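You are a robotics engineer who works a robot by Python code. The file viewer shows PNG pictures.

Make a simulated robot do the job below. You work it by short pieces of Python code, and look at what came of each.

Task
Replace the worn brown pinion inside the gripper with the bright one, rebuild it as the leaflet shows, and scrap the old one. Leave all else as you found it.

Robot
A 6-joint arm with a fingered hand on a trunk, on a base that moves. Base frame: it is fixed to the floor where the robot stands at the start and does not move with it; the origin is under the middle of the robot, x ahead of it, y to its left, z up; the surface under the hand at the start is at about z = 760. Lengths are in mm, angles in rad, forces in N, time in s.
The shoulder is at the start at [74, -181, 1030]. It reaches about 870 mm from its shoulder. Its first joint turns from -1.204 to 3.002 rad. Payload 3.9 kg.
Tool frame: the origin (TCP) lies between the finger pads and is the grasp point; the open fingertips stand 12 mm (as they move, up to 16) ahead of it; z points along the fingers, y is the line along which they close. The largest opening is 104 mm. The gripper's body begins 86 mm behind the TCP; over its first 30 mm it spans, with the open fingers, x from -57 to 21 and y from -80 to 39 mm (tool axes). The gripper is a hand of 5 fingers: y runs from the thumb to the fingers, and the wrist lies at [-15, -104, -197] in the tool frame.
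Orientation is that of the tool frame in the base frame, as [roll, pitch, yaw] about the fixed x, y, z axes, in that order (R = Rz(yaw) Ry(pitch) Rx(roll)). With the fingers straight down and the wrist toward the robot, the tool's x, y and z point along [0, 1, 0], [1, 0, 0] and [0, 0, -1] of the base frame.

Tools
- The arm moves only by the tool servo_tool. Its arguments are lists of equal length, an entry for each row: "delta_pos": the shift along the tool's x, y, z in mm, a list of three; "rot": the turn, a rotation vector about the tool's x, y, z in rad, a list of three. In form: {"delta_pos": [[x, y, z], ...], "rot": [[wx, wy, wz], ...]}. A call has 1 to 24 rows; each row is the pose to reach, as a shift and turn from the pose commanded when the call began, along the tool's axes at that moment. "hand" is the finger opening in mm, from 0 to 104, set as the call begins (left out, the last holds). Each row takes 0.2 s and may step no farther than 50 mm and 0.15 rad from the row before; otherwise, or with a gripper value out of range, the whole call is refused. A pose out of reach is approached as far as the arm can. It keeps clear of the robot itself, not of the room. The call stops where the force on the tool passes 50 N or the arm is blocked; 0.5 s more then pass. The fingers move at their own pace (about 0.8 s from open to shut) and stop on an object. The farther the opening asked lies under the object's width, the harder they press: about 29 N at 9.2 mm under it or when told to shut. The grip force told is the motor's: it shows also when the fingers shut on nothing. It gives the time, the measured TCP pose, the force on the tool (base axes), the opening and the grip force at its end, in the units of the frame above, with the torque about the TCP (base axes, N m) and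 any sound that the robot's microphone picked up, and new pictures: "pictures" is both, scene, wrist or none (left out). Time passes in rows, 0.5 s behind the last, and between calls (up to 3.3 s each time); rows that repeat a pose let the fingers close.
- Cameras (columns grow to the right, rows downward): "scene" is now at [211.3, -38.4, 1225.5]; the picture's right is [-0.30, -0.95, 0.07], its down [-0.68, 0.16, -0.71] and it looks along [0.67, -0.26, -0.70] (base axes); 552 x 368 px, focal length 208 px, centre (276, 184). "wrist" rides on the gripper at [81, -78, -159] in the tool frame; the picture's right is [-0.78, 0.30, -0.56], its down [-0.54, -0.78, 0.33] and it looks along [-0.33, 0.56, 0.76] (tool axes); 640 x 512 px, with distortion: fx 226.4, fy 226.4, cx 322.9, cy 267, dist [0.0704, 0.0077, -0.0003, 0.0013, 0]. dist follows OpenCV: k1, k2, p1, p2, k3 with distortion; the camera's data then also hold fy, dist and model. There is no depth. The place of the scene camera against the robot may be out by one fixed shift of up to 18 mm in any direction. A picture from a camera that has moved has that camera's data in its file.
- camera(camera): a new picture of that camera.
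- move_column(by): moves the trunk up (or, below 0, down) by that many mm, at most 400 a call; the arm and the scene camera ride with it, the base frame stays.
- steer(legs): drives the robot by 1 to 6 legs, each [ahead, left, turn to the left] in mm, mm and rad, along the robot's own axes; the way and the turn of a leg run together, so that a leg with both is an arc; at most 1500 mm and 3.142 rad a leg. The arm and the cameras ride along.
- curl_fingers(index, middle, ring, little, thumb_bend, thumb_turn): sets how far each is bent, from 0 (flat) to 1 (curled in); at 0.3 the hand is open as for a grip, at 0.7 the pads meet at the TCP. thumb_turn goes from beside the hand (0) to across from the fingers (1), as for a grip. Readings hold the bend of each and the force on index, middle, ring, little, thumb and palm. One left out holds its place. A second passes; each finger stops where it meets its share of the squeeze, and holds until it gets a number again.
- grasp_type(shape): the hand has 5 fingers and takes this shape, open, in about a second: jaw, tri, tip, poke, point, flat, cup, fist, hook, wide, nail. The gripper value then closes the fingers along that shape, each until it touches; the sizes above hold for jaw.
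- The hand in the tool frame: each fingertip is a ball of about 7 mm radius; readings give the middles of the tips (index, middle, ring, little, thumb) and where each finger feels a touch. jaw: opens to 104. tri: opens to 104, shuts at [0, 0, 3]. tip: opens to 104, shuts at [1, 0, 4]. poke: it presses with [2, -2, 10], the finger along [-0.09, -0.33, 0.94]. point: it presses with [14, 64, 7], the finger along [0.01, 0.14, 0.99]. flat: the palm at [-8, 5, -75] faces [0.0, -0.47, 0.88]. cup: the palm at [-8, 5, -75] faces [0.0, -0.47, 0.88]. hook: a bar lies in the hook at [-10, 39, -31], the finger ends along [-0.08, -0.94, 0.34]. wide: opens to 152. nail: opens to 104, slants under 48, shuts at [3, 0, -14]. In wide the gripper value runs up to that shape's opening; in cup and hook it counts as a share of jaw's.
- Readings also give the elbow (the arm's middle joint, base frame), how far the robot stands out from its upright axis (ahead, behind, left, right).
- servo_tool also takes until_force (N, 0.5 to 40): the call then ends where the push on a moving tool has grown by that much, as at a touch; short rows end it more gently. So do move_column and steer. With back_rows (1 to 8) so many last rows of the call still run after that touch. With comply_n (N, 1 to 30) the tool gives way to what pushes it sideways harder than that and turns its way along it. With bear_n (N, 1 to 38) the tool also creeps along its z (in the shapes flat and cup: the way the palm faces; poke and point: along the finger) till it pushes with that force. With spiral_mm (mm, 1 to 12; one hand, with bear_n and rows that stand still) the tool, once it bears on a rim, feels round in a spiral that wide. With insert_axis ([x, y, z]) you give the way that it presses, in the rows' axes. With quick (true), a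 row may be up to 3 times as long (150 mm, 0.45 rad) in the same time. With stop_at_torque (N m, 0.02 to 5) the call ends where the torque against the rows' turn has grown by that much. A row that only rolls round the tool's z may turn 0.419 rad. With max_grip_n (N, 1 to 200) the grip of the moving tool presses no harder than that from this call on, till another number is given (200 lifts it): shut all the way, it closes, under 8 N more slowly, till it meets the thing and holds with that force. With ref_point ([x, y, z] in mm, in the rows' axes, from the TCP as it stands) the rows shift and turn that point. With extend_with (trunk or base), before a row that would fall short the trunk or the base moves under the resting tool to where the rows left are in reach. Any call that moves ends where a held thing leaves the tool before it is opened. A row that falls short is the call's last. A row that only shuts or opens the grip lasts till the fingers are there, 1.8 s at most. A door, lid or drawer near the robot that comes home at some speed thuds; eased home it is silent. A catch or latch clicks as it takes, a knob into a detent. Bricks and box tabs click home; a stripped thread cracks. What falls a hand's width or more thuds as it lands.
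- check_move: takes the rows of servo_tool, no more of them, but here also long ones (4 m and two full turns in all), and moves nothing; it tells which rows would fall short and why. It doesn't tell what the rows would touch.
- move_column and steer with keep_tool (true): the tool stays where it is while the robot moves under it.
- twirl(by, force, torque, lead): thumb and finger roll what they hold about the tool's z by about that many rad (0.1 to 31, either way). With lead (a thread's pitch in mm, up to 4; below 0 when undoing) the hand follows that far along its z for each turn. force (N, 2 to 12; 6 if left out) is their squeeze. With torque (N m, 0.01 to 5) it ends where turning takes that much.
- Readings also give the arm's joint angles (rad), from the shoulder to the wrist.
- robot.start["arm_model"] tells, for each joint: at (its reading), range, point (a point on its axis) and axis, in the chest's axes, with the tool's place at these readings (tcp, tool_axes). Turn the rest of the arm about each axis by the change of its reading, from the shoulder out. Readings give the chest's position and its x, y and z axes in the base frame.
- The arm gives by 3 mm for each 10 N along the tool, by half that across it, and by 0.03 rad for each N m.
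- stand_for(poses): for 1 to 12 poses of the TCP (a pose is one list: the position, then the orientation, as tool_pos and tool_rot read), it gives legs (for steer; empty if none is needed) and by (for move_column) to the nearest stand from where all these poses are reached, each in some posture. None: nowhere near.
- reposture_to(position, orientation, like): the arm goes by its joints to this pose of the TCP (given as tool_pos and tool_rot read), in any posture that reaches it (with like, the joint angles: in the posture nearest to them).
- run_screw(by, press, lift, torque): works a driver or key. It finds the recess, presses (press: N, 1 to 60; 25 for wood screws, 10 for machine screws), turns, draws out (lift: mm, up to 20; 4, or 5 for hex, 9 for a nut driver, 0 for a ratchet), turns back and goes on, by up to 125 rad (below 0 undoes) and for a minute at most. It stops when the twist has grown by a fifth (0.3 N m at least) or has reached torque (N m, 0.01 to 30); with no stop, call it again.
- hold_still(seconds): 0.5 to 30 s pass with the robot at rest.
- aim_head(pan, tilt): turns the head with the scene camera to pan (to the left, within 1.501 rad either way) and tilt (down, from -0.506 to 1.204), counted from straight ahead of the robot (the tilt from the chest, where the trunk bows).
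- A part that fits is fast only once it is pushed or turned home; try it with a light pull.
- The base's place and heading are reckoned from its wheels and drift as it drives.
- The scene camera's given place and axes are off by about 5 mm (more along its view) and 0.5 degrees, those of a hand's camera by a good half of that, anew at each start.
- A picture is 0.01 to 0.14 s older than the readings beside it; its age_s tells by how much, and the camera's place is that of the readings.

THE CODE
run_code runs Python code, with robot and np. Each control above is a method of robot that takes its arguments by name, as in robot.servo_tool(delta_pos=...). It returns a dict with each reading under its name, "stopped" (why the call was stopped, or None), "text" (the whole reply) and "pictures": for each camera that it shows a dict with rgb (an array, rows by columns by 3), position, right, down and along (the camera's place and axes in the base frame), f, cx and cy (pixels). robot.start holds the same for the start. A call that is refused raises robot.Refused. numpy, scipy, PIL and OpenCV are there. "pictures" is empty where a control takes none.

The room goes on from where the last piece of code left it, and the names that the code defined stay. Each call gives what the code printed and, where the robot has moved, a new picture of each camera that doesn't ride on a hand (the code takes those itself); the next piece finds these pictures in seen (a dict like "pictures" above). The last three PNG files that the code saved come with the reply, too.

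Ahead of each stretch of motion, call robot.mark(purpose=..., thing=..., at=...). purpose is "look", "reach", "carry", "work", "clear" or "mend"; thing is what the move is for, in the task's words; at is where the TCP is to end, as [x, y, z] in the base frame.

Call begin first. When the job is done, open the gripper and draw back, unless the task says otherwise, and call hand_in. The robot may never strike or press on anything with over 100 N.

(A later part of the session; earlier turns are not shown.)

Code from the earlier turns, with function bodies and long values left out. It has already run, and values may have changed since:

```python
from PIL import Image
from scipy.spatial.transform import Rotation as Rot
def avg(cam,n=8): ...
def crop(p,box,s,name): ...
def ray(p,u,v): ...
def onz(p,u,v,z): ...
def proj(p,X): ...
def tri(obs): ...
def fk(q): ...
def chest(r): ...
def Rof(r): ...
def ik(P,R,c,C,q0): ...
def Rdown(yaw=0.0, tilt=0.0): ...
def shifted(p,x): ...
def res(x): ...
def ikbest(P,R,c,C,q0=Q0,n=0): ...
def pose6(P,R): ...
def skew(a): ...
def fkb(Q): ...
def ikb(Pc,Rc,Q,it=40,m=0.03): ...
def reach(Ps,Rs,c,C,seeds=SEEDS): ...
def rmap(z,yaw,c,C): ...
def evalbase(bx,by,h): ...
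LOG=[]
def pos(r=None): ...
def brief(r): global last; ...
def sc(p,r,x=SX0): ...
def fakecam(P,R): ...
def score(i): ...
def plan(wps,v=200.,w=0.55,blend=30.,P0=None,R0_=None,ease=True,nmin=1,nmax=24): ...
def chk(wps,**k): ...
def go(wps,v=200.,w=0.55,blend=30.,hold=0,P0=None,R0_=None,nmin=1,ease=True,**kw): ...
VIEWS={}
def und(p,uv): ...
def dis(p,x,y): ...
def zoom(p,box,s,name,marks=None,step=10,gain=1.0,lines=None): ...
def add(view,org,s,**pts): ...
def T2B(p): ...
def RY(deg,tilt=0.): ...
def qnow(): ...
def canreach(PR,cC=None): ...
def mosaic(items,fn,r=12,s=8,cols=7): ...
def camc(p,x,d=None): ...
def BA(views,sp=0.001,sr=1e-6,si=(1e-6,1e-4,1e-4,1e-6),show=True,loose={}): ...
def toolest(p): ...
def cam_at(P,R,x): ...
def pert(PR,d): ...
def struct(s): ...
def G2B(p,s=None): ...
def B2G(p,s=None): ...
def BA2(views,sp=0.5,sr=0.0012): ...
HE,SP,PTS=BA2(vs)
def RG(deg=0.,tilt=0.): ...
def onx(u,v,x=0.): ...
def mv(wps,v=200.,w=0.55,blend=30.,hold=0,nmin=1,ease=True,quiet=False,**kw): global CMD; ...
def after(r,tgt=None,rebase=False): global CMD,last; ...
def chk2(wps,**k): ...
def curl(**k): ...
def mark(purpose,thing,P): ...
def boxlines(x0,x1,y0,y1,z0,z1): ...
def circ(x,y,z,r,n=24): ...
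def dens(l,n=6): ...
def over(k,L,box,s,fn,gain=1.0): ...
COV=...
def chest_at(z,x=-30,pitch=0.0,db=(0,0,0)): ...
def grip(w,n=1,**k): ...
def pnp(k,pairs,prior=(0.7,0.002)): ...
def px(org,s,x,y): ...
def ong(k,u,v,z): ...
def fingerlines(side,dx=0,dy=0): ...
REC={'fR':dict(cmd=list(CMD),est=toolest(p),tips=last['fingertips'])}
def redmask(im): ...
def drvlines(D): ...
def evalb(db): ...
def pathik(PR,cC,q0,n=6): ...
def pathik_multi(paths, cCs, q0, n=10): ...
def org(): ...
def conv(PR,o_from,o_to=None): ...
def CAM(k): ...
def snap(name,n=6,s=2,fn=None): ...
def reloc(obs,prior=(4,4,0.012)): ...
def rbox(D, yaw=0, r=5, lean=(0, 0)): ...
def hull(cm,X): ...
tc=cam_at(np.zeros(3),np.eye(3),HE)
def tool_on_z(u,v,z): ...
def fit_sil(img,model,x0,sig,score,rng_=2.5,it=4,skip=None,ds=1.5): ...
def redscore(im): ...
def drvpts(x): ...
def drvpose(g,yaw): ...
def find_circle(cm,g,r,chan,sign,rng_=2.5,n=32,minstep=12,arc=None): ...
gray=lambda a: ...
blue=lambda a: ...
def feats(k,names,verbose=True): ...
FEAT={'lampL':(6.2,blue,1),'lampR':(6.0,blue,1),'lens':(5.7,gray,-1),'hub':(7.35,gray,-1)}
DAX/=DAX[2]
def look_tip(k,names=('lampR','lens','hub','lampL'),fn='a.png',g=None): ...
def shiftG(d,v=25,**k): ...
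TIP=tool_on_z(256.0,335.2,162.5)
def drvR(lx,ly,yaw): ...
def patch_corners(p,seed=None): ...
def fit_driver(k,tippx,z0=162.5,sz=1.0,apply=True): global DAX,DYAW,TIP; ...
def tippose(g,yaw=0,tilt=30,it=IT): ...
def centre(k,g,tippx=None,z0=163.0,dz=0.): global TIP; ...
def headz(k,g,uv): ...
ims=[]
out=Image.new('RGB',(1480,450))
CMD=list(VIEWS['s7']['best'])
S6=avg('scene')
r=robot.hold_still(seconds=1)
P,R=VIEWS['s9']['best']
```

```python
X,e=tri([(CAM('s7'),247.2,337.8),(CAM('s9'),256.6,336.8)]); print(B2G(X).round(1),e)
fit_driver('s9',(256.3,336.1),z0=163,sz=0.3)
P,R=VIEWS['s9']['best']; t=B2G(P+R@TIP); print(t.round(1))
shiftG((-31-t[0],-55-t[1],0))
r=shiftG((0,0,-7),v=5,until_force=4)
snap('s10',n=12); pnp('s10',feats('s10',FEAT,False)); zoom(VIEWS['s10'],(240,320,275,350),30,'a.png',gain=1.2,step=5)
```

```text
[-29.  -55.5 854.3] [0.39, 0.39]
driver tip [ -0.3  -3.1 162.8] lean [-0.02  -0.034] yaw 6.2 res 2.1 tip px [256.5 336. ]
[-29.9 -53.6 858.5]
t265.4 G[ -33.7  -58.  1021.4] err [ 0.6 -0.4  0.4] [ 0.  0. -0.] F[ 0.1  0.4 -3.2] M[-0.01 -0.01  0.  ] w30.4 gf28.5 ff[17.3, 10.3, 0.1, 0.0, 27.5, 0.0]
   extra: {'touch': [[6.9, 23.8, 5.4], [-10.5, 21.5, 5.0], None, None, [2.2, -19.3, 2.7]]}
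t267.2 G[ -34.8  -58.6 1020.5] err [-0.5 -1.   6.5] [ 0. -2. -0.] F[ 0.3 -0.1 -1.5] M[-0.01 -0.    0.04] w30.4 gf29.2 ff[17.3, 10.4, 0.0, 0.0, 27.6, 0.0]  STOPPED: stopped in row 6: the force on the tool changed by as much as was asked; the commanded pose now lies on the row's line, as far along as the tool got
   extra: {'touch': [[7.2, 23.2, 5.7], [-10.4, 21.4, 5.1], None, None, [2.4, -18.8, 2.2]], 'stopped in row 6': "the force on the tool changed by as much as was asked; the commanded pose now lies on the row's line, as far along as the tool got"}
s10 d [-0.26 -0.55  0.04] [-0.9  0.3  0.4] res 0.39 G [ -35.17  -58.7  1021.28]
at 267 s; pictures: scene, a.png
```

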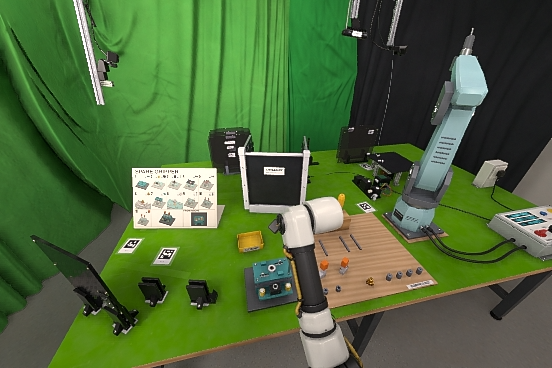

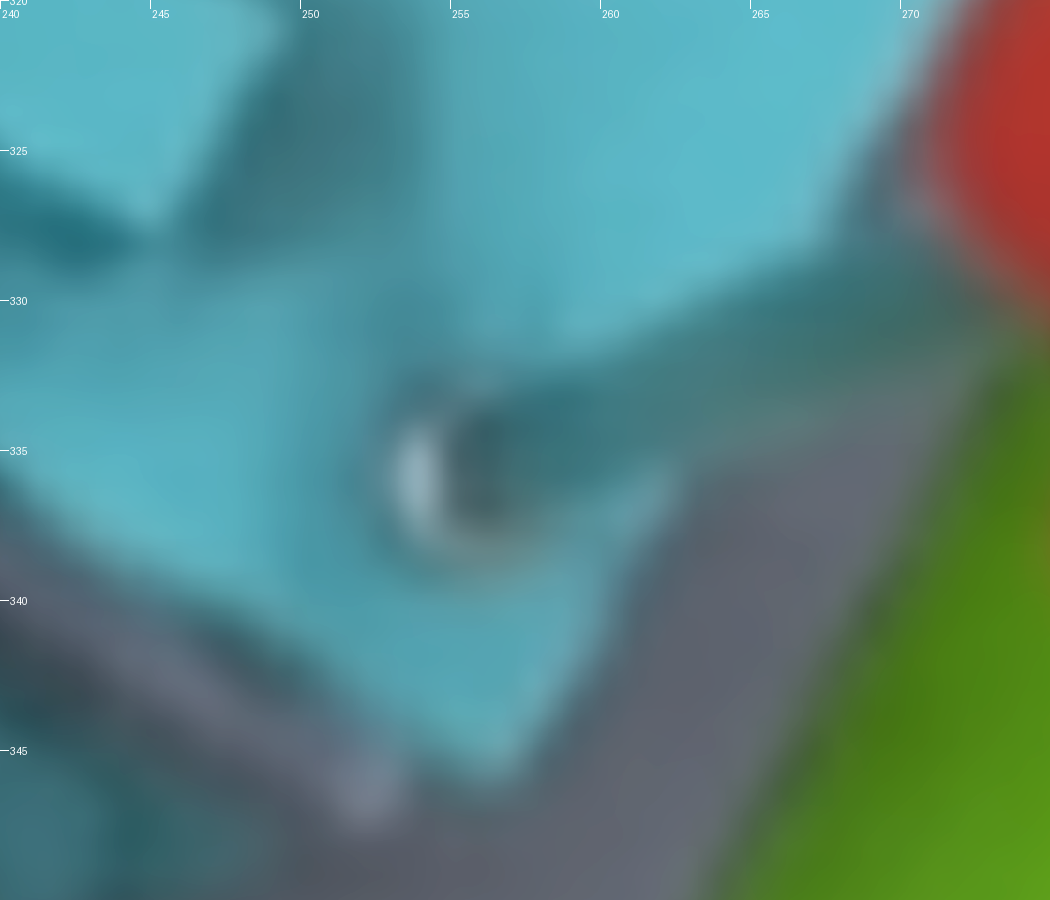

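```python
P,R=VIEWS['s10']['best']; t=B2G(P+R@TIP); print(t.round(1),headz('s10',(-31,-55),(255.7,336.1)))
r=shiftG((-31-t[0],-55-t[1],12),v=5)
snap('s11',n=12); pnp('s11',feats('s11',FEAT,False)); zoom(VIEWS['s11'],(240,320,275,350),30,'a.png',gain=1.2,step=5)
```

```text
[-31.1 -55.9 858.5] (np.float64(857.0), np.float64(0.37))
t270.0 G[ -35.8  -56.3 1031.5] err [-1.1  1.4 -1. ] [-1. -3.  1.] F[-0.4  0.3 -2.9] M[-0.01 -0.01 -0.01] w30.4 gf29.0 ff[17.2, 10.4, 0.0, 0.1, 27.6, 0.0]
   extra: {'touch': [[7.1, 23.0, 5.3], [-11.4, 20.2, 5.0], None, None, [3.5, -18.4, 2.4]]}
s11 d [-0.66 -1.08 -0.06] [-1.8  0.9  0.5] res 0.37 G [ -36.04  -57.32 1031.75]
at 270 s; pictures: scene, a.png
```

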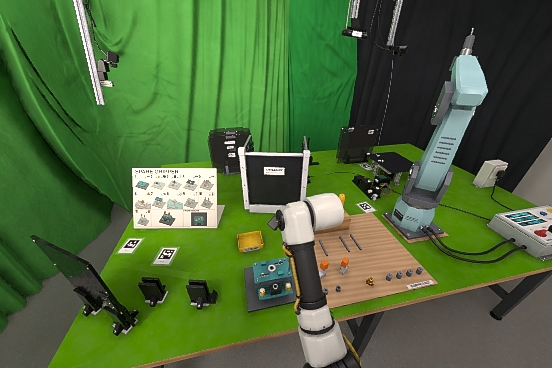

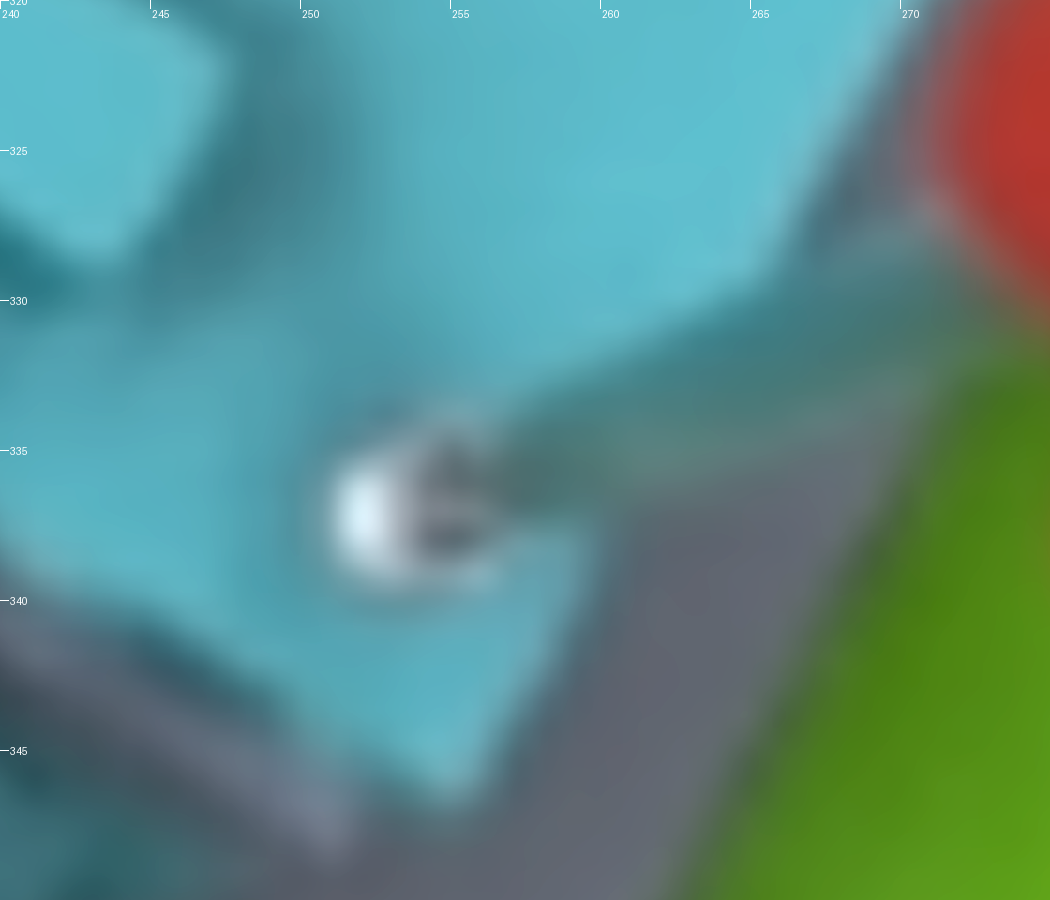

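```python
print(headz('s11',(-31,-55),(254.3,336.9)))
P,R=VIEWS['s11']['best']; t=B2G(P+R@TIP); print(t.round(1))
mark("work","near right screw",CMD[0]-[0,0,11])
r=shiftG((-31-t[0],-55-t[1],-13),v=12,until_force=3)
def bear(n,rows,**k):
    r=robot.servo_tool(delta_pos=[[0,0,0]]*rows,rot=[[0,0,0]]*rows,bear_n=n,**k); LOG.append(r['text']); return after(r)
r=bear(12,10); print(r['text'][-300:])
snap('s12',n=6); pnp('s12',feats('s12',FEAT,False)); zoom(VIEWS['s12'],(240,320,275,350),30,'a.png',gain=1.2,step=5)
```

```text
(np.float64(858.3), np.float64(0.05))
[-31.7 -54.6 869. ]
t271.7 G[ -33.6  -56.9 1020.5] err [0.4 1.2 1. ] [-1. -5.  2.] F[-1.  -0.  -0.6] M[0.02 0.   0.  ] w30.4 gf28.9 ff[17.3, 10.4, 0.1, 0.0, 27.6, 0.0]
   extra: {'touch': [[7.1, 22.8, 5.2], [-10.9, 21.5, 5.1], None, None, [2.4, -19.0, 1.6]]}
t273.9 G[ -34.6  -56.8 1020.4] F[-1.5 -0.3  8.7] M[0.03 0.06 0.01] w30.2 gf28.8 ff[17.8, 10.5, 0.1, 0.0, 28.9, 0.0]
   extra: {'mean force': [-0.39, -0.15, 7.63], 'touch': [[6.9, 23.1, 3.7], [-11.4, 20.9, 5.0], None, None, [3.3, -18.1, 1.4]]}
 -1.396]
trunk travel left (down, up): [-403.0, 54.0]
robot x, y, heading: [219.9, 157.8, -0.102]
stands out: [569.0, 320.0, 285.0, 289.0]
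chest position: [192.4, 153.6, 1300.2]
chest axes: [[0.9952, -0.0977, -0.0087], [0.0978, 0.9952, 0.0016], [0.0085, -0.0025, 1.0]]
head pan, tilt: [-0.312, 0.539]
s12 d [-0.51 -0.62  0.04] [-1.1  0.7  0.8] res 0.41 G [ -34.86  -57.93 1020.11]
at 275 s; pictures: scene, a.png
```

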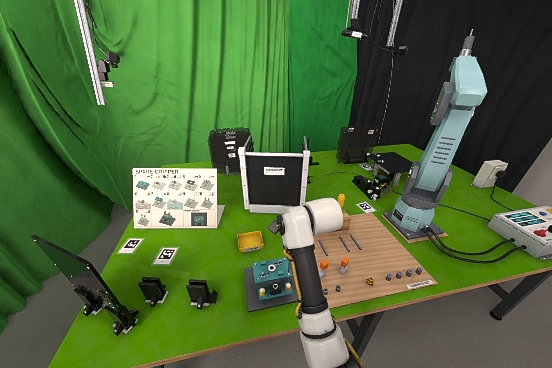

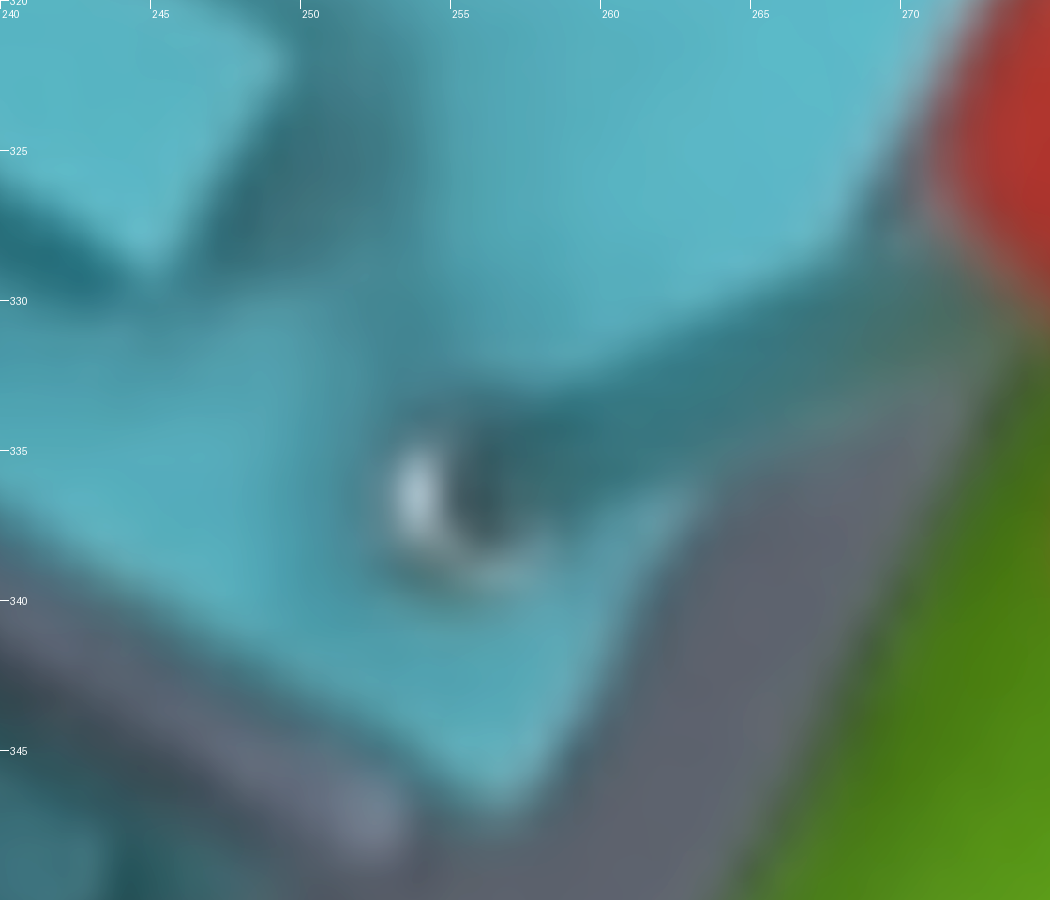

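```python
ims=[]
for i in range(2):
    r=bear(14,6)
    p=snap('t',n=4); ims.append(zoom(p,(245,326,269,346),28,None,gain=1.3,step=5))
print(r['fingertips'])
out=Image.new('RGB',(1350,560))
for i,im in enumerate(ims): out.paste(im,(i*675,0))
out.save('a.png')
```

```text
t279.3 G[ -34.7  -56.8 1020.3] F[-0.9 -0.2  9.9] M[-0.    0.07  0.01] w30.2 gf29.4 ff[17.8, 10.7, 0.0, 0.0, 28.9, 0.0]
   extra: {'mean force': [-0.42, -0.33, 10.25], 'touch': [[7.2, 22.7, 4.0], [-10.6, 20.7, 5.2], None, None, [3.3, -18.7, 2.4]]}
t281.3 G[ -34.7  -56.9 1020.3] F[-0.5 -0.4 10.3] M[ 0.    0.04 -0.04] w30.2 gf28.8 ff[18.0, 10.6, 0.1, 0.0, 29.0, 0.0]
   extra: {'mean force': [-0.44, -0.09, 10.49], 'touch': [[7.1, 22.9, 3.8], [-11.3, 20.5, 4.8], None, None, [3.3, -19.0, 2.6]]}
[[7.5, 26.9, 5.0], [-12.1, 26.6, 5.0], [-27.1, 17.3, 0.5], [-42.4, 20.3, -11.1], [3.5, -24.7, 2.2]]
at 282 s; pictures: scene, a.png
```

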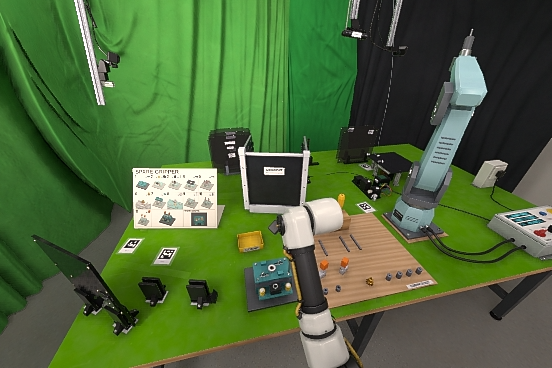

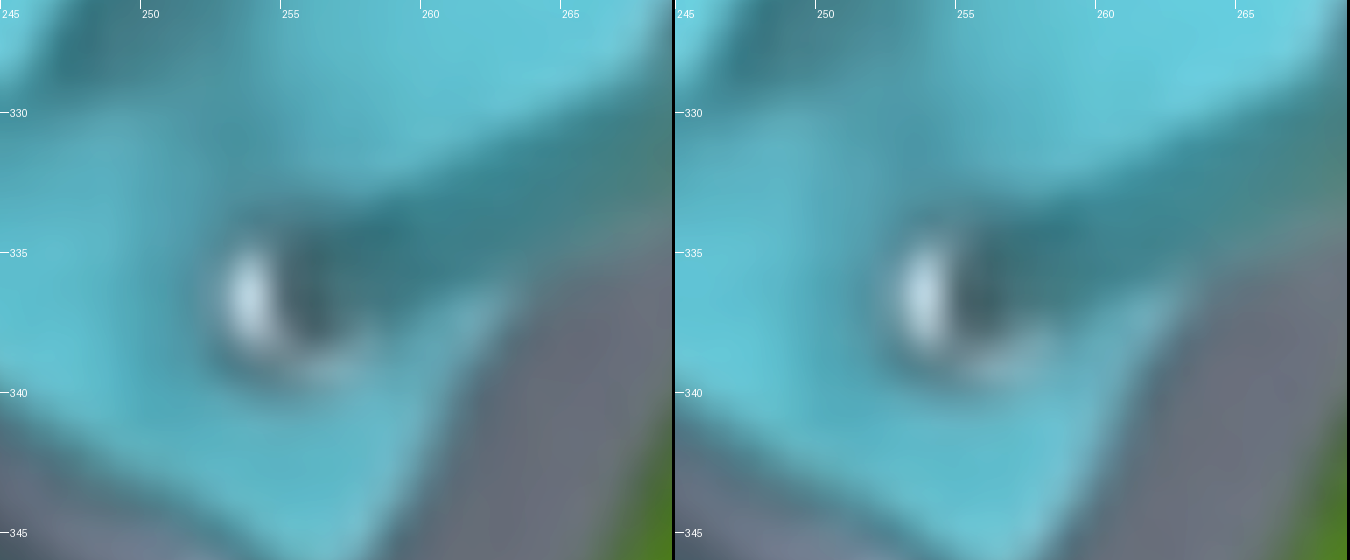

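```python
def up_step(d,n=1,hold=3):
    v=(Rof(last).T@np.array([0,0,1.]))
    dp=[(v*d*(i+1)/n).tolist() for i in range(n)]; dp+=[dp[-1]]*hold
    r=robot.servo_tool(delta_pos=dp,rot=[[0,0,0]]*len(dp)); LOG.append(r['text'])
    global last_; print(B2G(pos(r)).round(1),'meanF',r.get('mean force'),r.get('heard'),r['stopped']); return r
for d,n in((4.2,4),(0.6,1),(0.6,1),(0.6,1),(0.8,1),(6,5)):
    last=up_step(d,n)
CMD=[pos(),Rof(last)]
snap('s13',n=8); pnp('s13',feats('s13',FEAT,False)); zoom(VIEWS['s13'],(240,320,275,350),30,'a.png',gain=1.2,step=5)
```

```text
[ -34.5  -56.5 1020.6] meanF [-0.29, 0.29, 4.3] None None
[ -34.5  -56.5 1020.6] meanF [-0.03, -0.33, 3.82] None None
[ -34.5  -56.5 1020.6] meanF [-0.3, -0.34, 4.19] None None
[ -34.3  -56.5 1020.7] meanF [-0.28, -0.04, 2.2] None None
[ -34.4  -56.  1020. ] meanF [0.24, -0.36, 1.19] None None
[ -35.2  -58.3 1025.3] meanF [-0.4, 0.11, -3.1] None None
s13 d [-0.49 -0.92 -0.01] [-1.5  0.6  0.4] res 0.38 G [ -34.87  -57.63 1024.54]
at 292 s; pictures: scene, a.png
```

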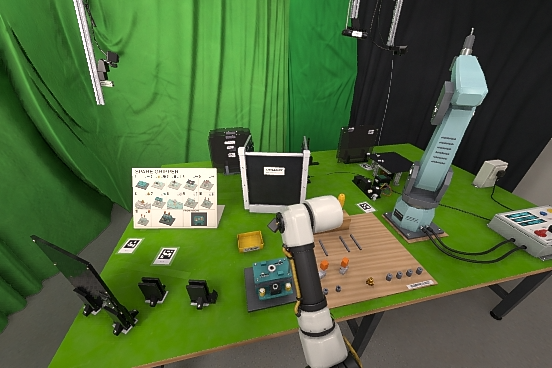

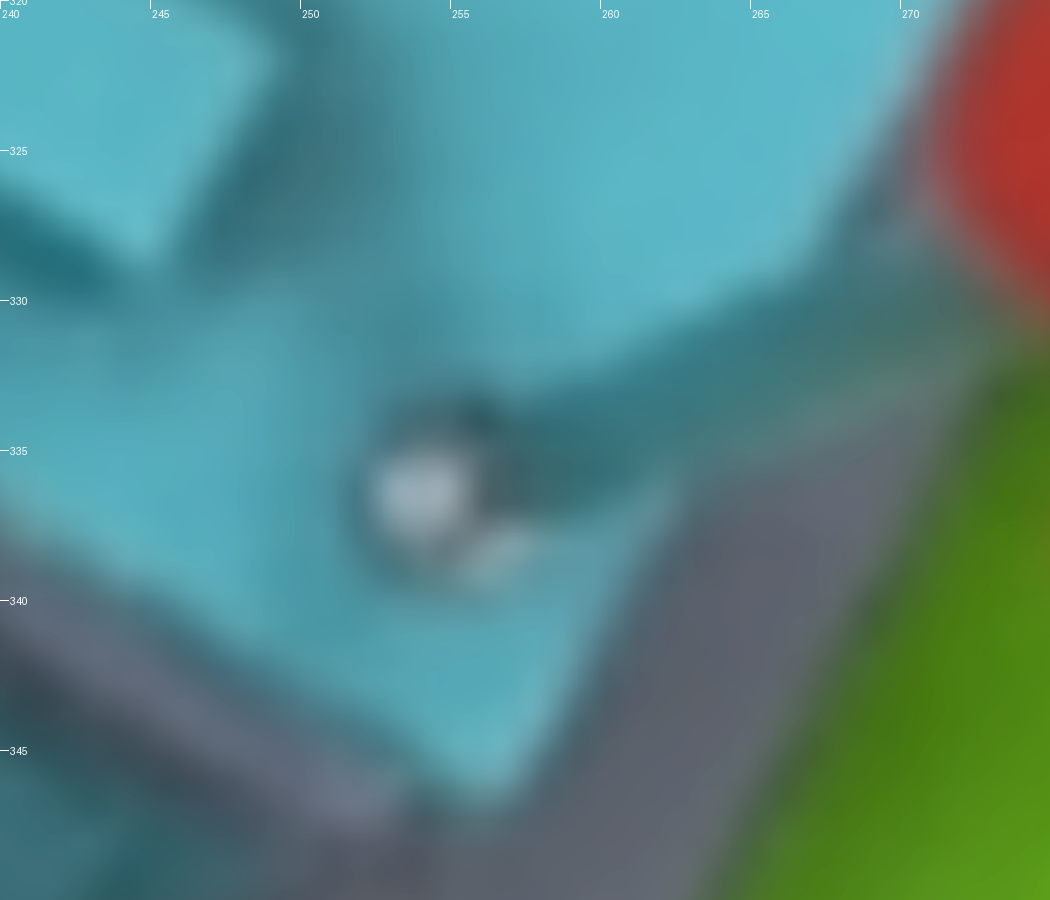

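```python
CMD=list(VIEWS['s13']['best'])
fit_driver('s13',None,z0=163.5,sz=0.3,apply=False); fit_driver('s13',(256.2,336.1),z0=163.5,sz=0.3)
mark("reach","near left screw",drvpose((-31,55,862),35)[0])
W=[drvpose((-31,-55,878),-2),drvpose((-31,55,878),35),drvpose((-31,55,863),35)]
if chk2(W):
    mv(W,v=120,blend=8)
    snap('s14',n=10); pnp('s14',feats('s14',FEAT)); P,R=VIEWS['s14']['best']; print(B2G(P+R@TIP).round(1))
    cm=CAM('s14'); zoom(cm,(240,320,275,350),30,'a.png',gain=1.2,step=5,lines=[proj(cm,G2B(dens(l))) for l in COV],marks=proj(tc,TIP))
    u=proj(cm,G2B((-31,-55,856)))[0]; zoom(cm,(200,300,330,440),8,'b.png',gain=1.2,lines=[proj(cm,G2B(dens(l))) for l in COV])
```

```text
driver tip [ -0.4  -1.4 163.2] lean [-0.02  -0.025] yaw 6.1 res 2.8 tip px [257.  334.9]
driver tip [-1.000e-01 -3.100e+00  1.633e+02] lean [-0.018 -0.034] yaw 6.5 res 2.7 tip px [256.3 336. ]
t294.1 G[ -29.3   52.3 1026.6] err [2.2 1.  0.4] [-2.  8.  1.] F[ 1.1 -0.2 -2.9] M[-0.02  0.01  0.  ] w30.1 gf29.1 ff[17.1, 10.3, 0.0, 0.0, 27.6, 0.0]
   extra: {'touch': [[7.1, 23.2, 5.4], [-11.7, 20.6, 5.4], None, None, [2.8, -18.7, 1.6]]}
   s14 lampL (array([-0.  , -1.01]), np.float64(5.89), 0.13, 32)
   s14 lampR (array([ 0.39, -0.51]), np.float64(6.09), 0.13, 32)
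   s14 lens (array([ 0.35, -0.93]), np.float64(5.68), 0.12, 32)
   s14 hub (array([-0.13, -0.32]), np.float64(7.32), 0.01, 32)
s14 d [-0.5  -0.4  -0.14] [-0.4  0.6  0.2] res 0.37 G [ -30.01   51.42 1026.04]
[-30.8  54.7 862.8]
at 294 s; pictures: scene, a.png, b.png
```

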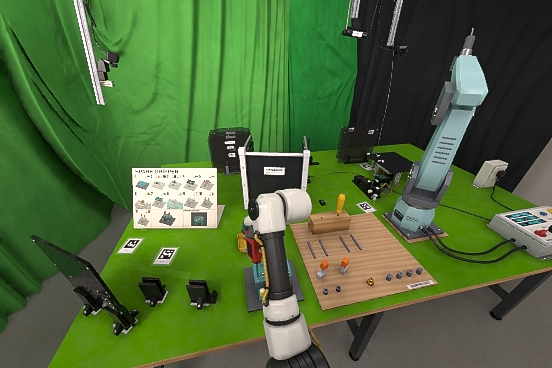

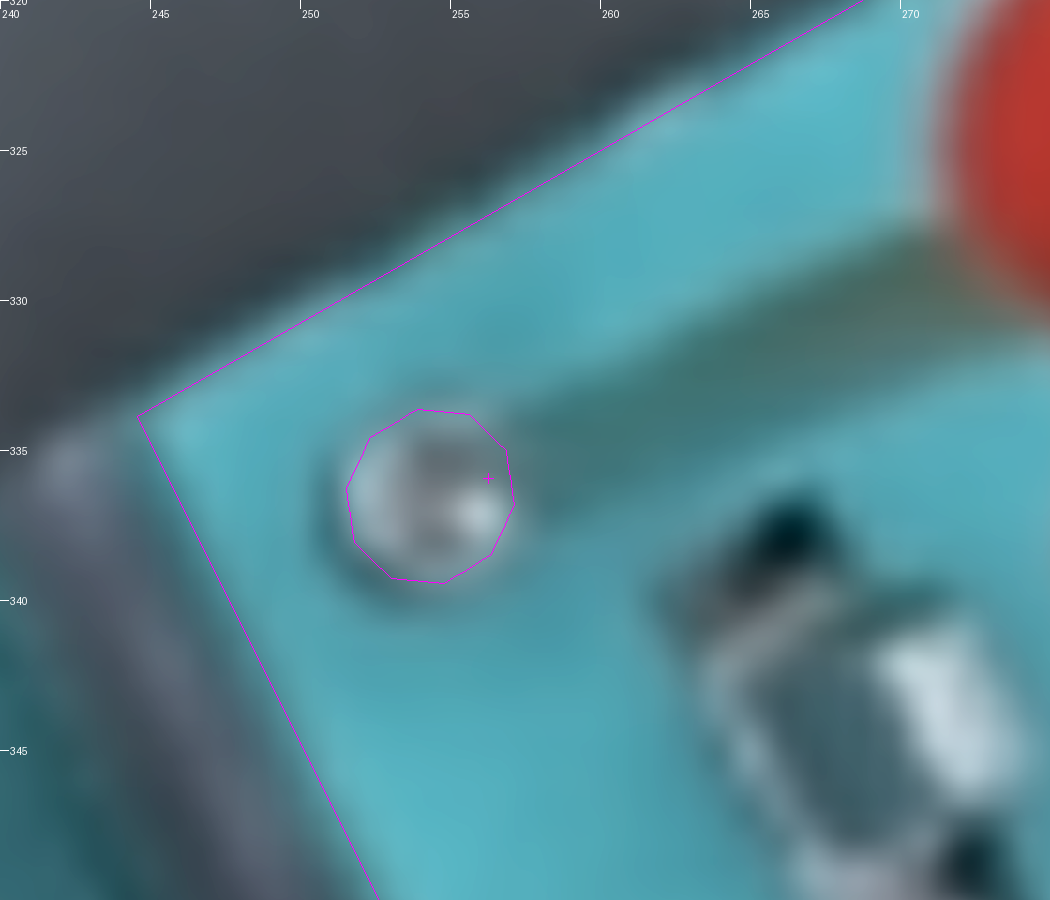

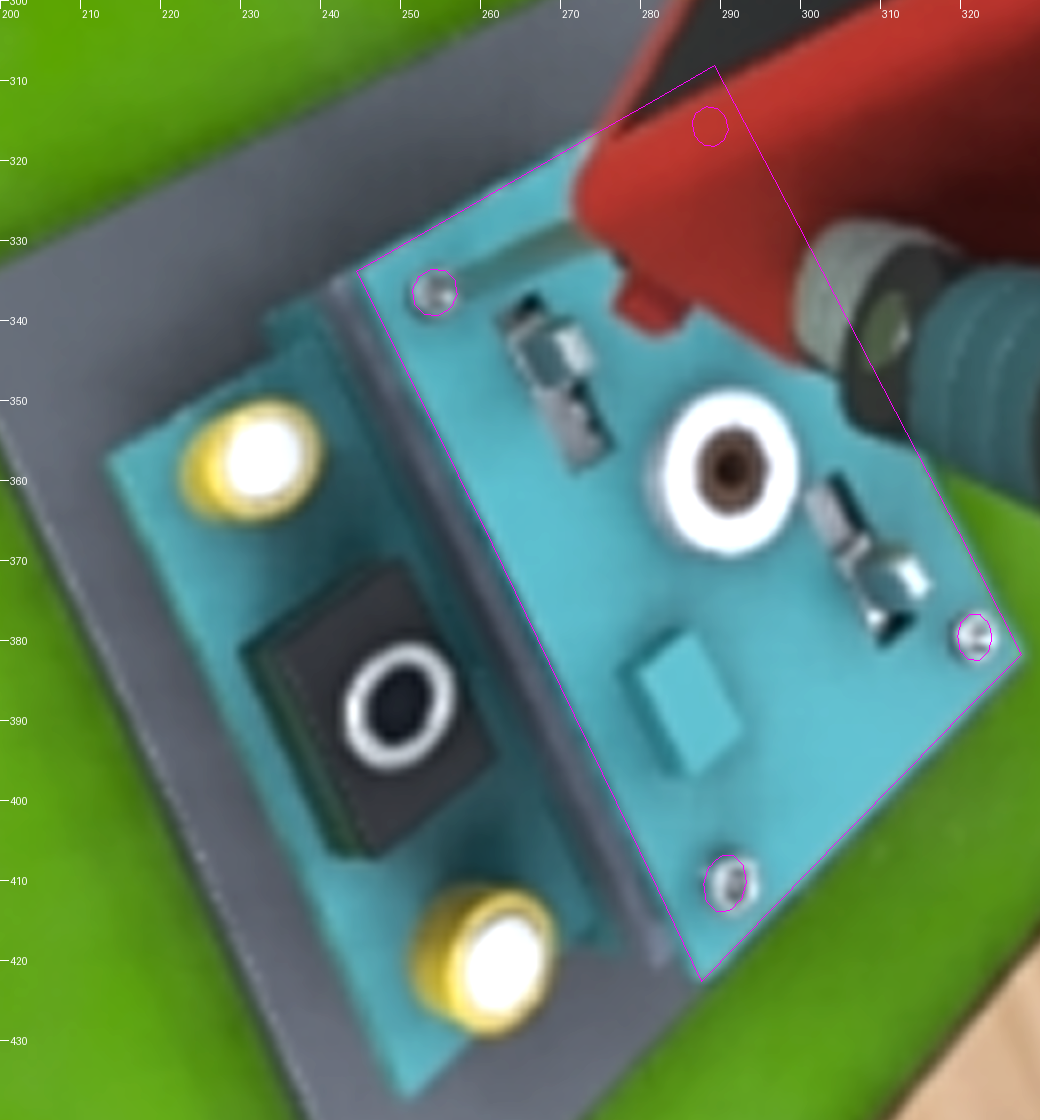

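```python
mark("work","near left screw",CMD[0]-[0,0,9])
r=shiftG((0,0.3,-12),v=12,until_force=3)
snap('t',n=4); ims=[zoom(VIEWS['t'],(245,326,269,346),20,None,gain=1.2,step=5)]
for i in range(3):
    r=bear(13,5); print('   tips',r['fingertips'][0],r['fingertips'][4])
snap('t',n=4); ims.append(zoom(VIEWS['t'],(245,326,269,346),20,None,gain=1.2,step=5))
out=Image.new('RGB',(970,400))
for i,im in enumerate(ims): out.paste(im,(i*485,0))
out.save('a.png')
```

```text
t296.1 G[ -28.6   52.7 1017.4] err [2.9 1.2 3.2] [-2.  7. -1.] F[-0.5  0.1 -2.7] M[-0.02  0.05  0.01] w30.1 gf29.2 ff[17.2, 10.3, 0.1, 0.0, 27.8, 0.1]  STOPPED: stopped in row 7: the force on the tool changed by as much as was asked; the commanded pose now lies on the row's line, as far along as the tool got
   extra: {'touch': [[7.1, 23.4, 5.0], [-10.8, 21.3, 4.9], None, None, [2.5, -19.1, 1.5]], 'stopped in row 7': "the force on the tool changed by as much as was asked; the commanded pose now lies on the row's line, as far along as the tool got"}
t297.3 G[ -30.2   52.6 1016.7] F[-0.2 -0.  10.1] M[-0.01  0.06 -0.03] w30.2 gf29.2 ff[17.7, 11.0, 0.0, 0.0, 29.0, 0.1]
   extra: {'mean force': [-0.54, -0.19, 6.33], 'touch': [[7.5, 23.7, 4.4], [-9.7, 20.9, 5.0], None, None, [2.2, -18.3, 2.2]]}
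   tips [7.5, 26.9, 5.0] [3.5, -24.7, 2.2]
t298.5 G[ -28.5   52.2 1018.6] F[-0.5 -0.6 10.7] M[-0.    0.06 -0.04] w30.2 gf29.1 ff[18.1, 10.6, 0.0, 0.0, 28.9, 0.0]
   extra: {'mean force': [-0.35, 0.02, 10.89], 'touch': [[7.7, 23.0, 4.1], [-10.9, 22.1, 4.9], None, None, [3.6, -18.7, 2.0]]}
   tips [7.5, 26.9, 5.0] [3.5, -24.7, 2.2]
t299.7 G[ -29.    51.6 1019.8] F[-0.2 -0.9 10.5] M[-0.04  0.05 -0.01] w30.3 gf29.4 ff[18.3, 10.4, 0.0, 0.0, 29.2, 0.0]
   extra: {'mean force': [-0.52, -0.43, 11.07], 'touch': [[7.2, 23.2, 3.4], [-11.2, 20.3, 5.2], None, None, [2.7, -19.3, 2.3]]}
   tips [7.5, 26.9, 5.0] [3.5, -24.7, 2.2]
at 300 s; pictures: scene, a.png
```

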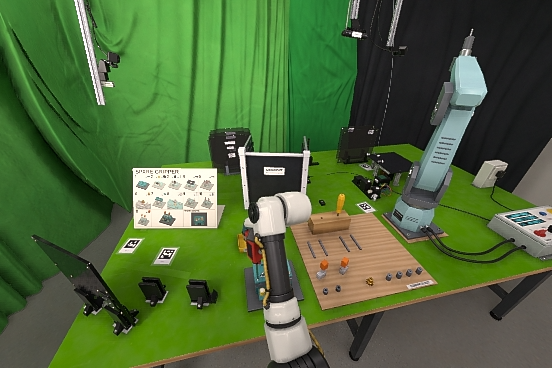

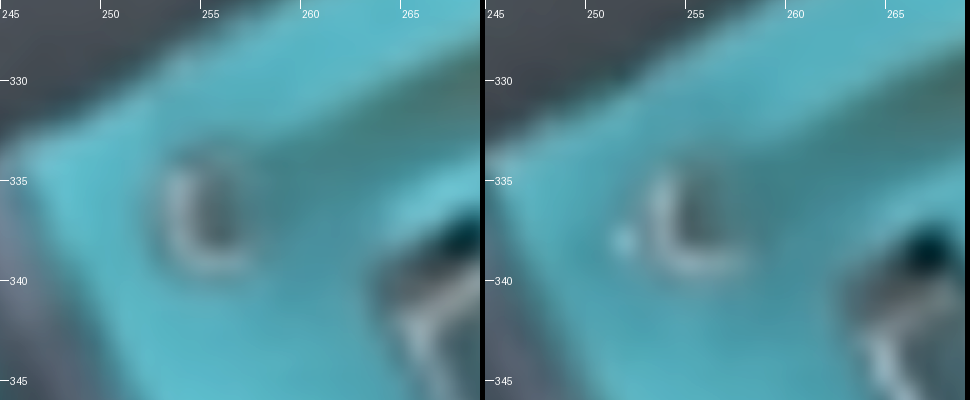

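```python
import inspect
mark('work','near-left screw',pos())
for i in range(2):
    r=bear(13,5)
    print(r['time_s'], r['tool_pos'], r.get('mean force'), r['stopped'], [l for l in r['text'].split('\n') if 'sound' in l or 'heard' in l])
k=snap('nl_run')
zoom(VIEWS['nl_run'],(206,296,326,396),8,'a.png')
```

```text
t301.4 G[ -29.4   51.3 1020. ] F[-1.4  0.8  9.1] M[-0.03  0.05  0.01] w30.3 gf28.8 ff[18.0, 10.1, 0.1, 0.0, 28.7, 0.0]
   extra: {'mean force': [-0.54, -0.34, 10.46], 'touch': [[8.0, 23.4, 3.9], [-11.2, 21.3, 4.9], None, None, [3.2, -19.0, 1.8]]}
301.4 [731.1, -14.0, 1020.0] [-0.54, -0.34, 10.46] None []
t302.8 G[ -29.4   51.9 1020. ] F[-0.2 -0.2  9.8] M[-0.01  0.04 -0.01] w30.3 gf28.6 ff[18.1, 10.1, 0.0, 0.0, 28.7, 0.0]
   extra: {'mean force': [-0.32, -0.28, 9.61], 'touch': [[6.9, 23.2, 3.4], [-10.5, 20.7, 4.8], None, None, [3.0, -18.7, 2.3]]}
302.8 [731.2, -13.4, 1020.0] [-0.32, -0.28, 9.61] None []
at 303 s; pictures: scene, a.png
```

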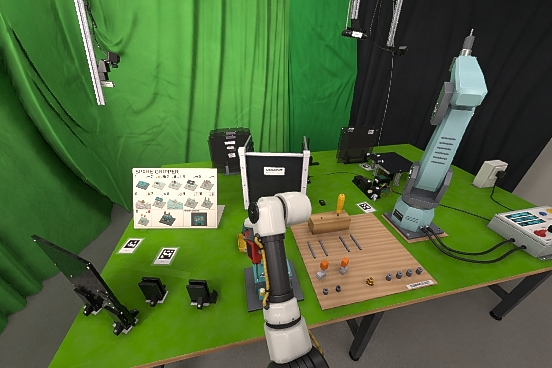

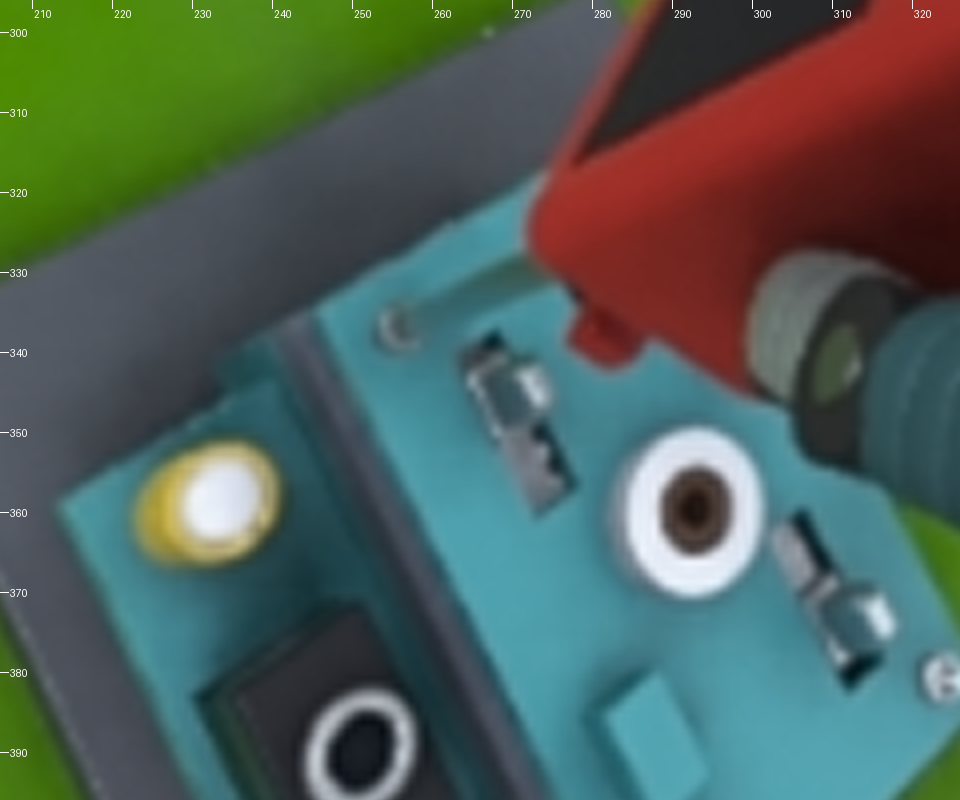

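```python
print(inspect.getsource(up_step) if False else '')
P0=pos().copy()
mark('carry','near-left screw',P0+[0,0,12])
Rm=CMD[1]
d=Rm.T@np.array([0,0,1.0])
steps=[2,4,5,6,7,8,9,10,11,12,13,14,14,14]
r=robot.servo_tool(delta_pos=[list(d*s) for s in steps],rot=[[0,0,0]]*len(steps))
after(r,None,rebase=True)
k=snap('nl_up1')
zoom(VIEWS['nl_up1'],(216,306,296,376),12,'a.png')
```

```text
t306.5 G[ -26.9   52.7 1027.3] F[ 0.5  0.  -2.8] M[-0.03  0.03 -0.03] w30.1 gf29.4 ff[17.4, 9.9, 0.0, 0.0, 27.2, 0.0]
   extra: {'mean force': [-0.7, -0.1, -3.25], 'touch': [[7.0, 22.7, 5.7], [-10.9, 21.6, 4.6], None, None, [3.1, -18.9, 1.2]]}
at 307 s; pictures: scene, a.png
```

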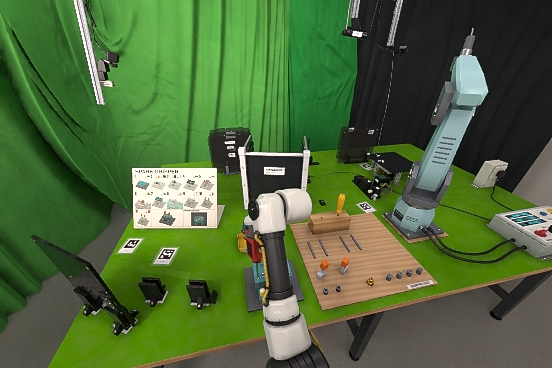

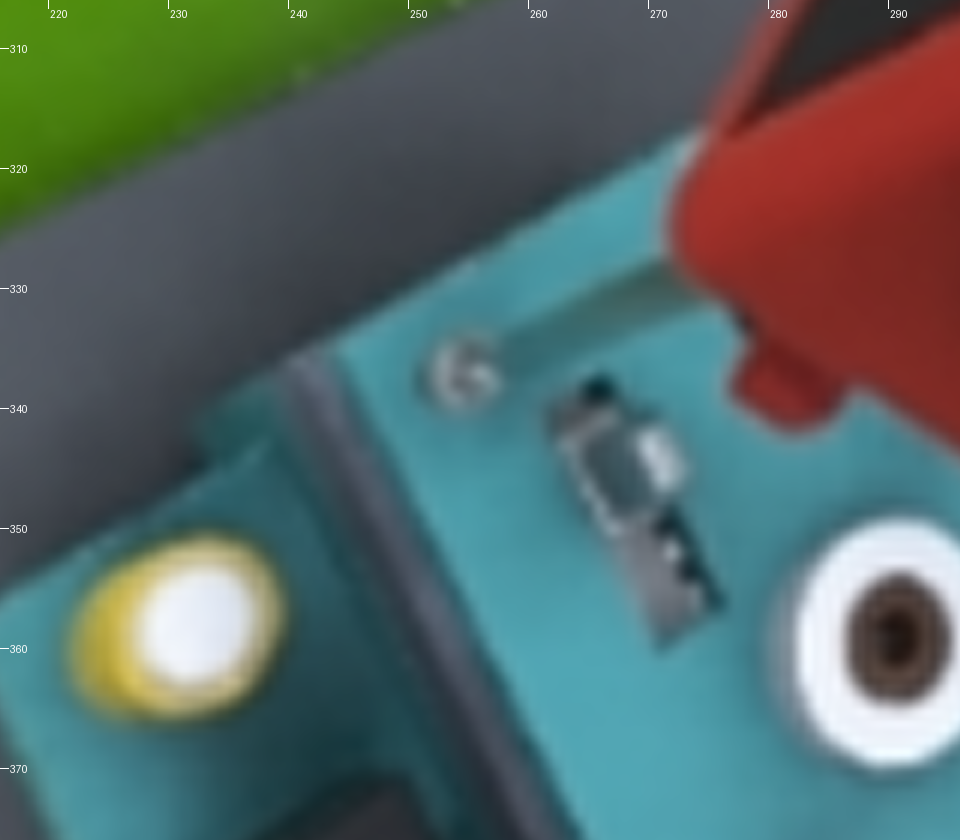

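```python
for k in ['nl_run','nl_up1']:
    print(k)
    try:
        print(centre(k,np.array([-31,55,859.0])))
    except Exception as e:
        print('ERR',e)
    V=VIEWS[k]
    print(V.keys())
print(TIP,DAX,DYAW)
print(FEAT)
```

```text
nl_run
ERR 'best'
dict_keys(['position', 'right', 'down', 'along', 'f', 'cx', 'cy', 'fy', 'dist', 'model', 'age_s', 'rgb', 'tool', 'base', 'q', 'tips', 'org'])
nl_up1
ERR 'best'
dict_keys(['position', 'right', 'down', 'along', 'f', 'cx', 'cy', 'fy', 'dist', 'model', 'age_s', 'rgb', 'tool', 'base', 'q', 'tips', 'org'])
[-1.25388601e-01 -3.12249031e+00  1.63260248e+02] [-0.01809558 -0.03445859  1.        ] 6.521820712338967
{'lampL': (6.2, <function <lambda> at 0x7fbddb031da0>, 1), 'lampR': (6.0, <function <lambda> at 0x7fbddb031da0>, 1), 'lens': (5.7, <function <lambda> at 0x7fbddb031d00>, -1), 'hub': (7.35, <function <lambda> at 0x7fbddb031d00>, -1)}
at 307 s; pictures: none, as the robot has not moved
```

```python
import dis
for k in ['nl_run','nl_up1']:
    print(k)
    try:
        o=look_tip(k,fn='a_%s.png'%k,g=np.array([-31,55,859.0]))
        print(o)
    except Exception as e:
        print('ERR',repr(e))
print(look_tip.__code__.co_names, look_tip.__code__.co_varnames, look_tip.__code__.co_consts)
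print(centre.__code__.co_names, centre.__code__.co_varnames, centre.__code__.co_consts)
```

```text
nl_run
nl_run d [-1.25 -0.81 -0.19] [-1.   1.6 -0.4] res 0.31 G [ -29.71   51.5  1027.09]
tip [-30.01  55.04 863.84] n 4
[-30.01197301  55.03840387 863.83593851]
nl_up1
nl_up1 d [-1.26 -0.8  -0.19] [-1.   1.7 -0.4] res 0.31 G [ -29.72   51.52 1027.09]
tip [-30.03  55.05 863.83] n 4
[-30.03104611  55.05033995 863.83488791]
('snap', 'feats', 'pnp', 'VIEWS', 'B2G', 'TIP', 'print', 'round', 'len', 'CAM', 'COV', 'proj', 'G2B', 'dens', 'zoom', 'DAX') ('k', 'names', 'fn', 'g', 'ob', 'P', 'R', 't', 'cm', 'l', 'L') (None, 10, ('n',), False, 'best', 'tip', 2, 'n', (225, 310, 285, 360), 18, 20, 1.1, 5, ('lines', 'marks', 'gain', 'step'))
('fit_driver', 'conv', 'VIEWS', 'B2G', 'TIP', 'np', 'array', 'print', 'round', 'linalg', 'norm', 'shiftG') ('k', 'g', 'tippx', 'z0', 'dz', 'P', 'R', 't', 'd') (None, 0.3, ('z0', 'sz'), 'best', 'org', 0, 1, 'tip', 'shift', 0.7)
at 307 s; pictures: a_nl_run.png, a_nl_up1.png
```

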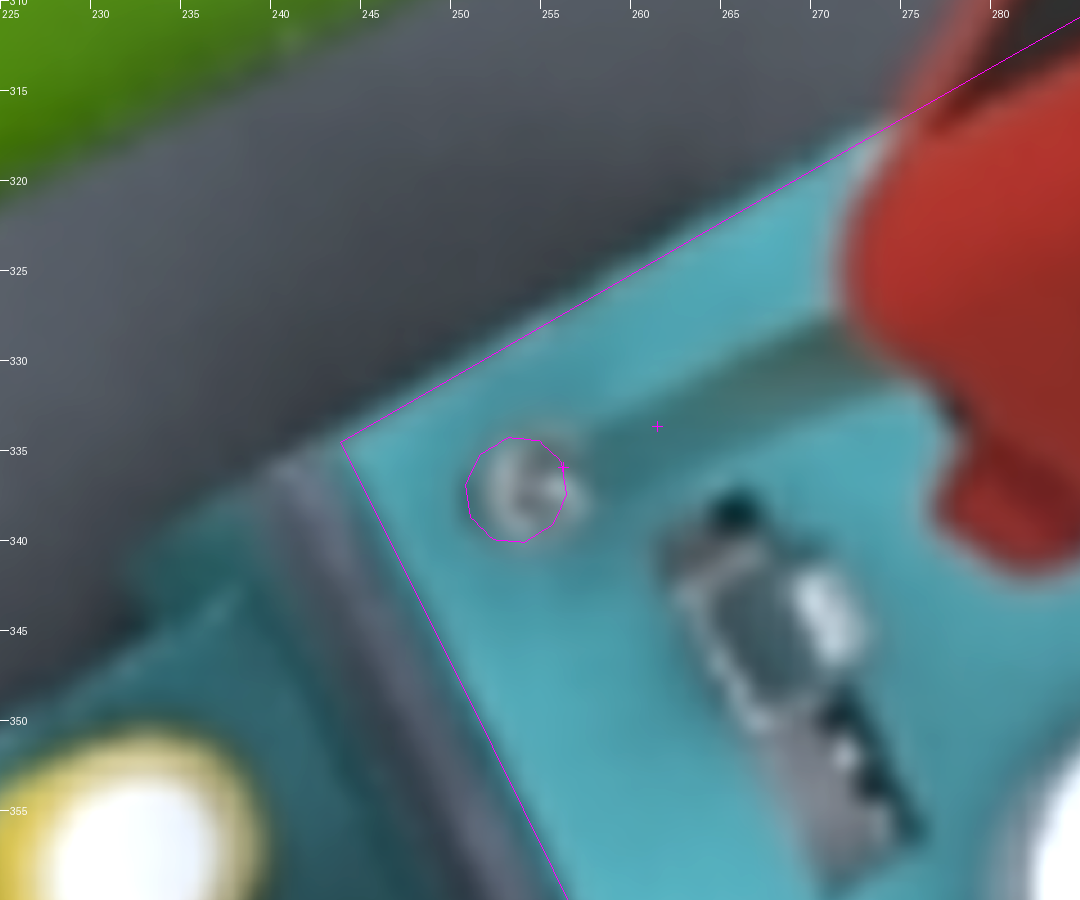

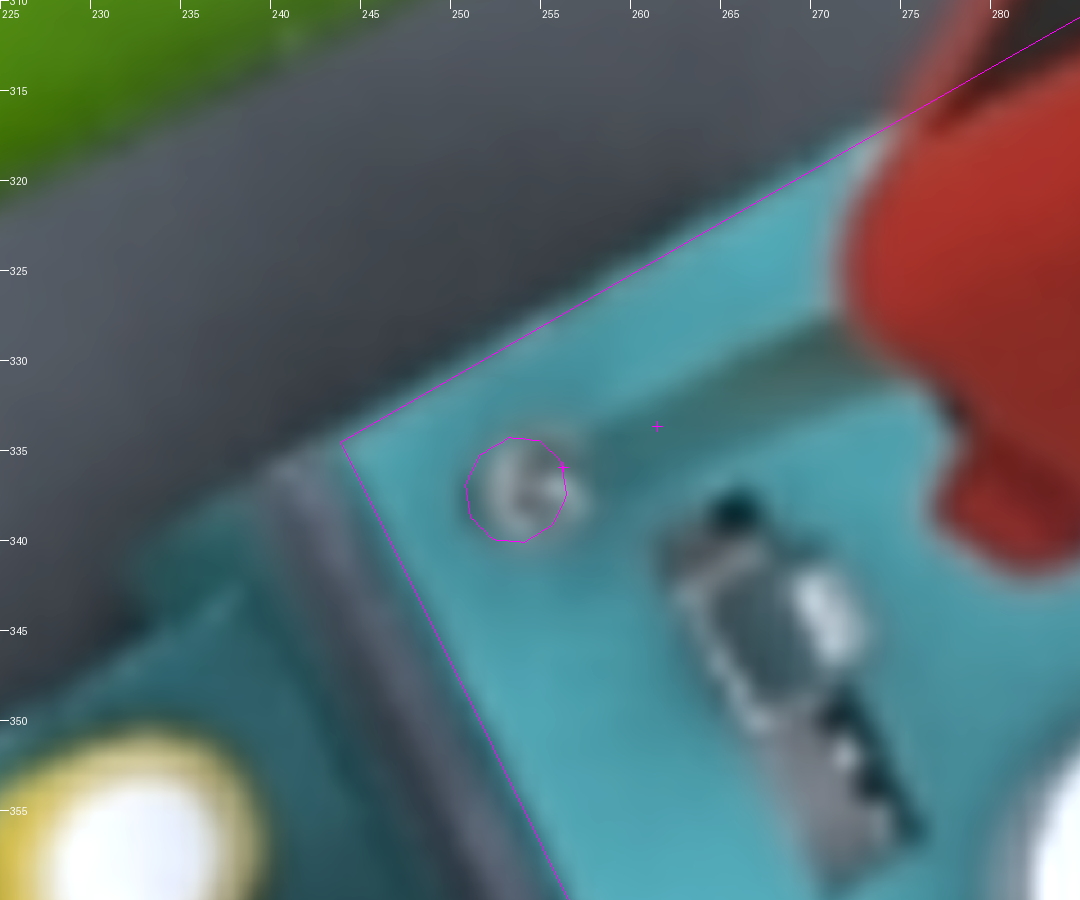

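```python
print(list(VIEWS.keys()))
print(type(REC), list(REC.keys()) if isinstance(REC,dict) else len(REC))
import os
print(sorted(os.listdir('.')))
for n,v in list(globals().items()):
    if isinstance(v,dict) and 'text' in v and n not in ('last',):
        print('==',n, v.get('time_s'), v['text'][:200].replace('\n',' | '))
```

```text
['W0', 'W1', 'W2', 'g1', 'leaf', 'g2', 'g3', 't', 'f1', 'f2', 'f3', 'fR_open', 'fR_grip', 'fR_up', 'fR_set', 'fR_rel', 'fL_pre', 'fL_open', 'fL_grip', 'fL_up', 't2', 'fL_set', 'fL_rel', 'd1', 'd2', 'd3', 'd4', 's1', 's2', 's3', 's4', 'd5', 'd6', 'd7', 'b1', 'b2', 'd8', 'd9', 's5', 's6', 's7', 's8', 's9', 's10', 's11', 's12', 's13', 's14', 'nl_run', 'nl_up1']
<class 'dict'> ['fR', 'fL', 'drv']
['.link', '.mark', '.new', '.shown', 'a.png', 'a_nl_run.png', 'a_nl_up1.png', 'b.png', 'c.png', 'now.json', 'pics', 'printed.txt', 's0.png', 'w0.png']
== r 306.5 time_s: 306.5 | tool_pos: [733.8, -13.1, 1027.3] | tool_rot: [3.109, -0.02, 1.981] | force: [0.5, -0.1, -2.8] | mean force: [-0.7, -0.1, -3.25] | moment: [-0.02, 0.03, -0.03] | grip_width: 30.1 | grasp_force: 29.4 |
at 307 s; pictures: none, as the robot has not moved
```

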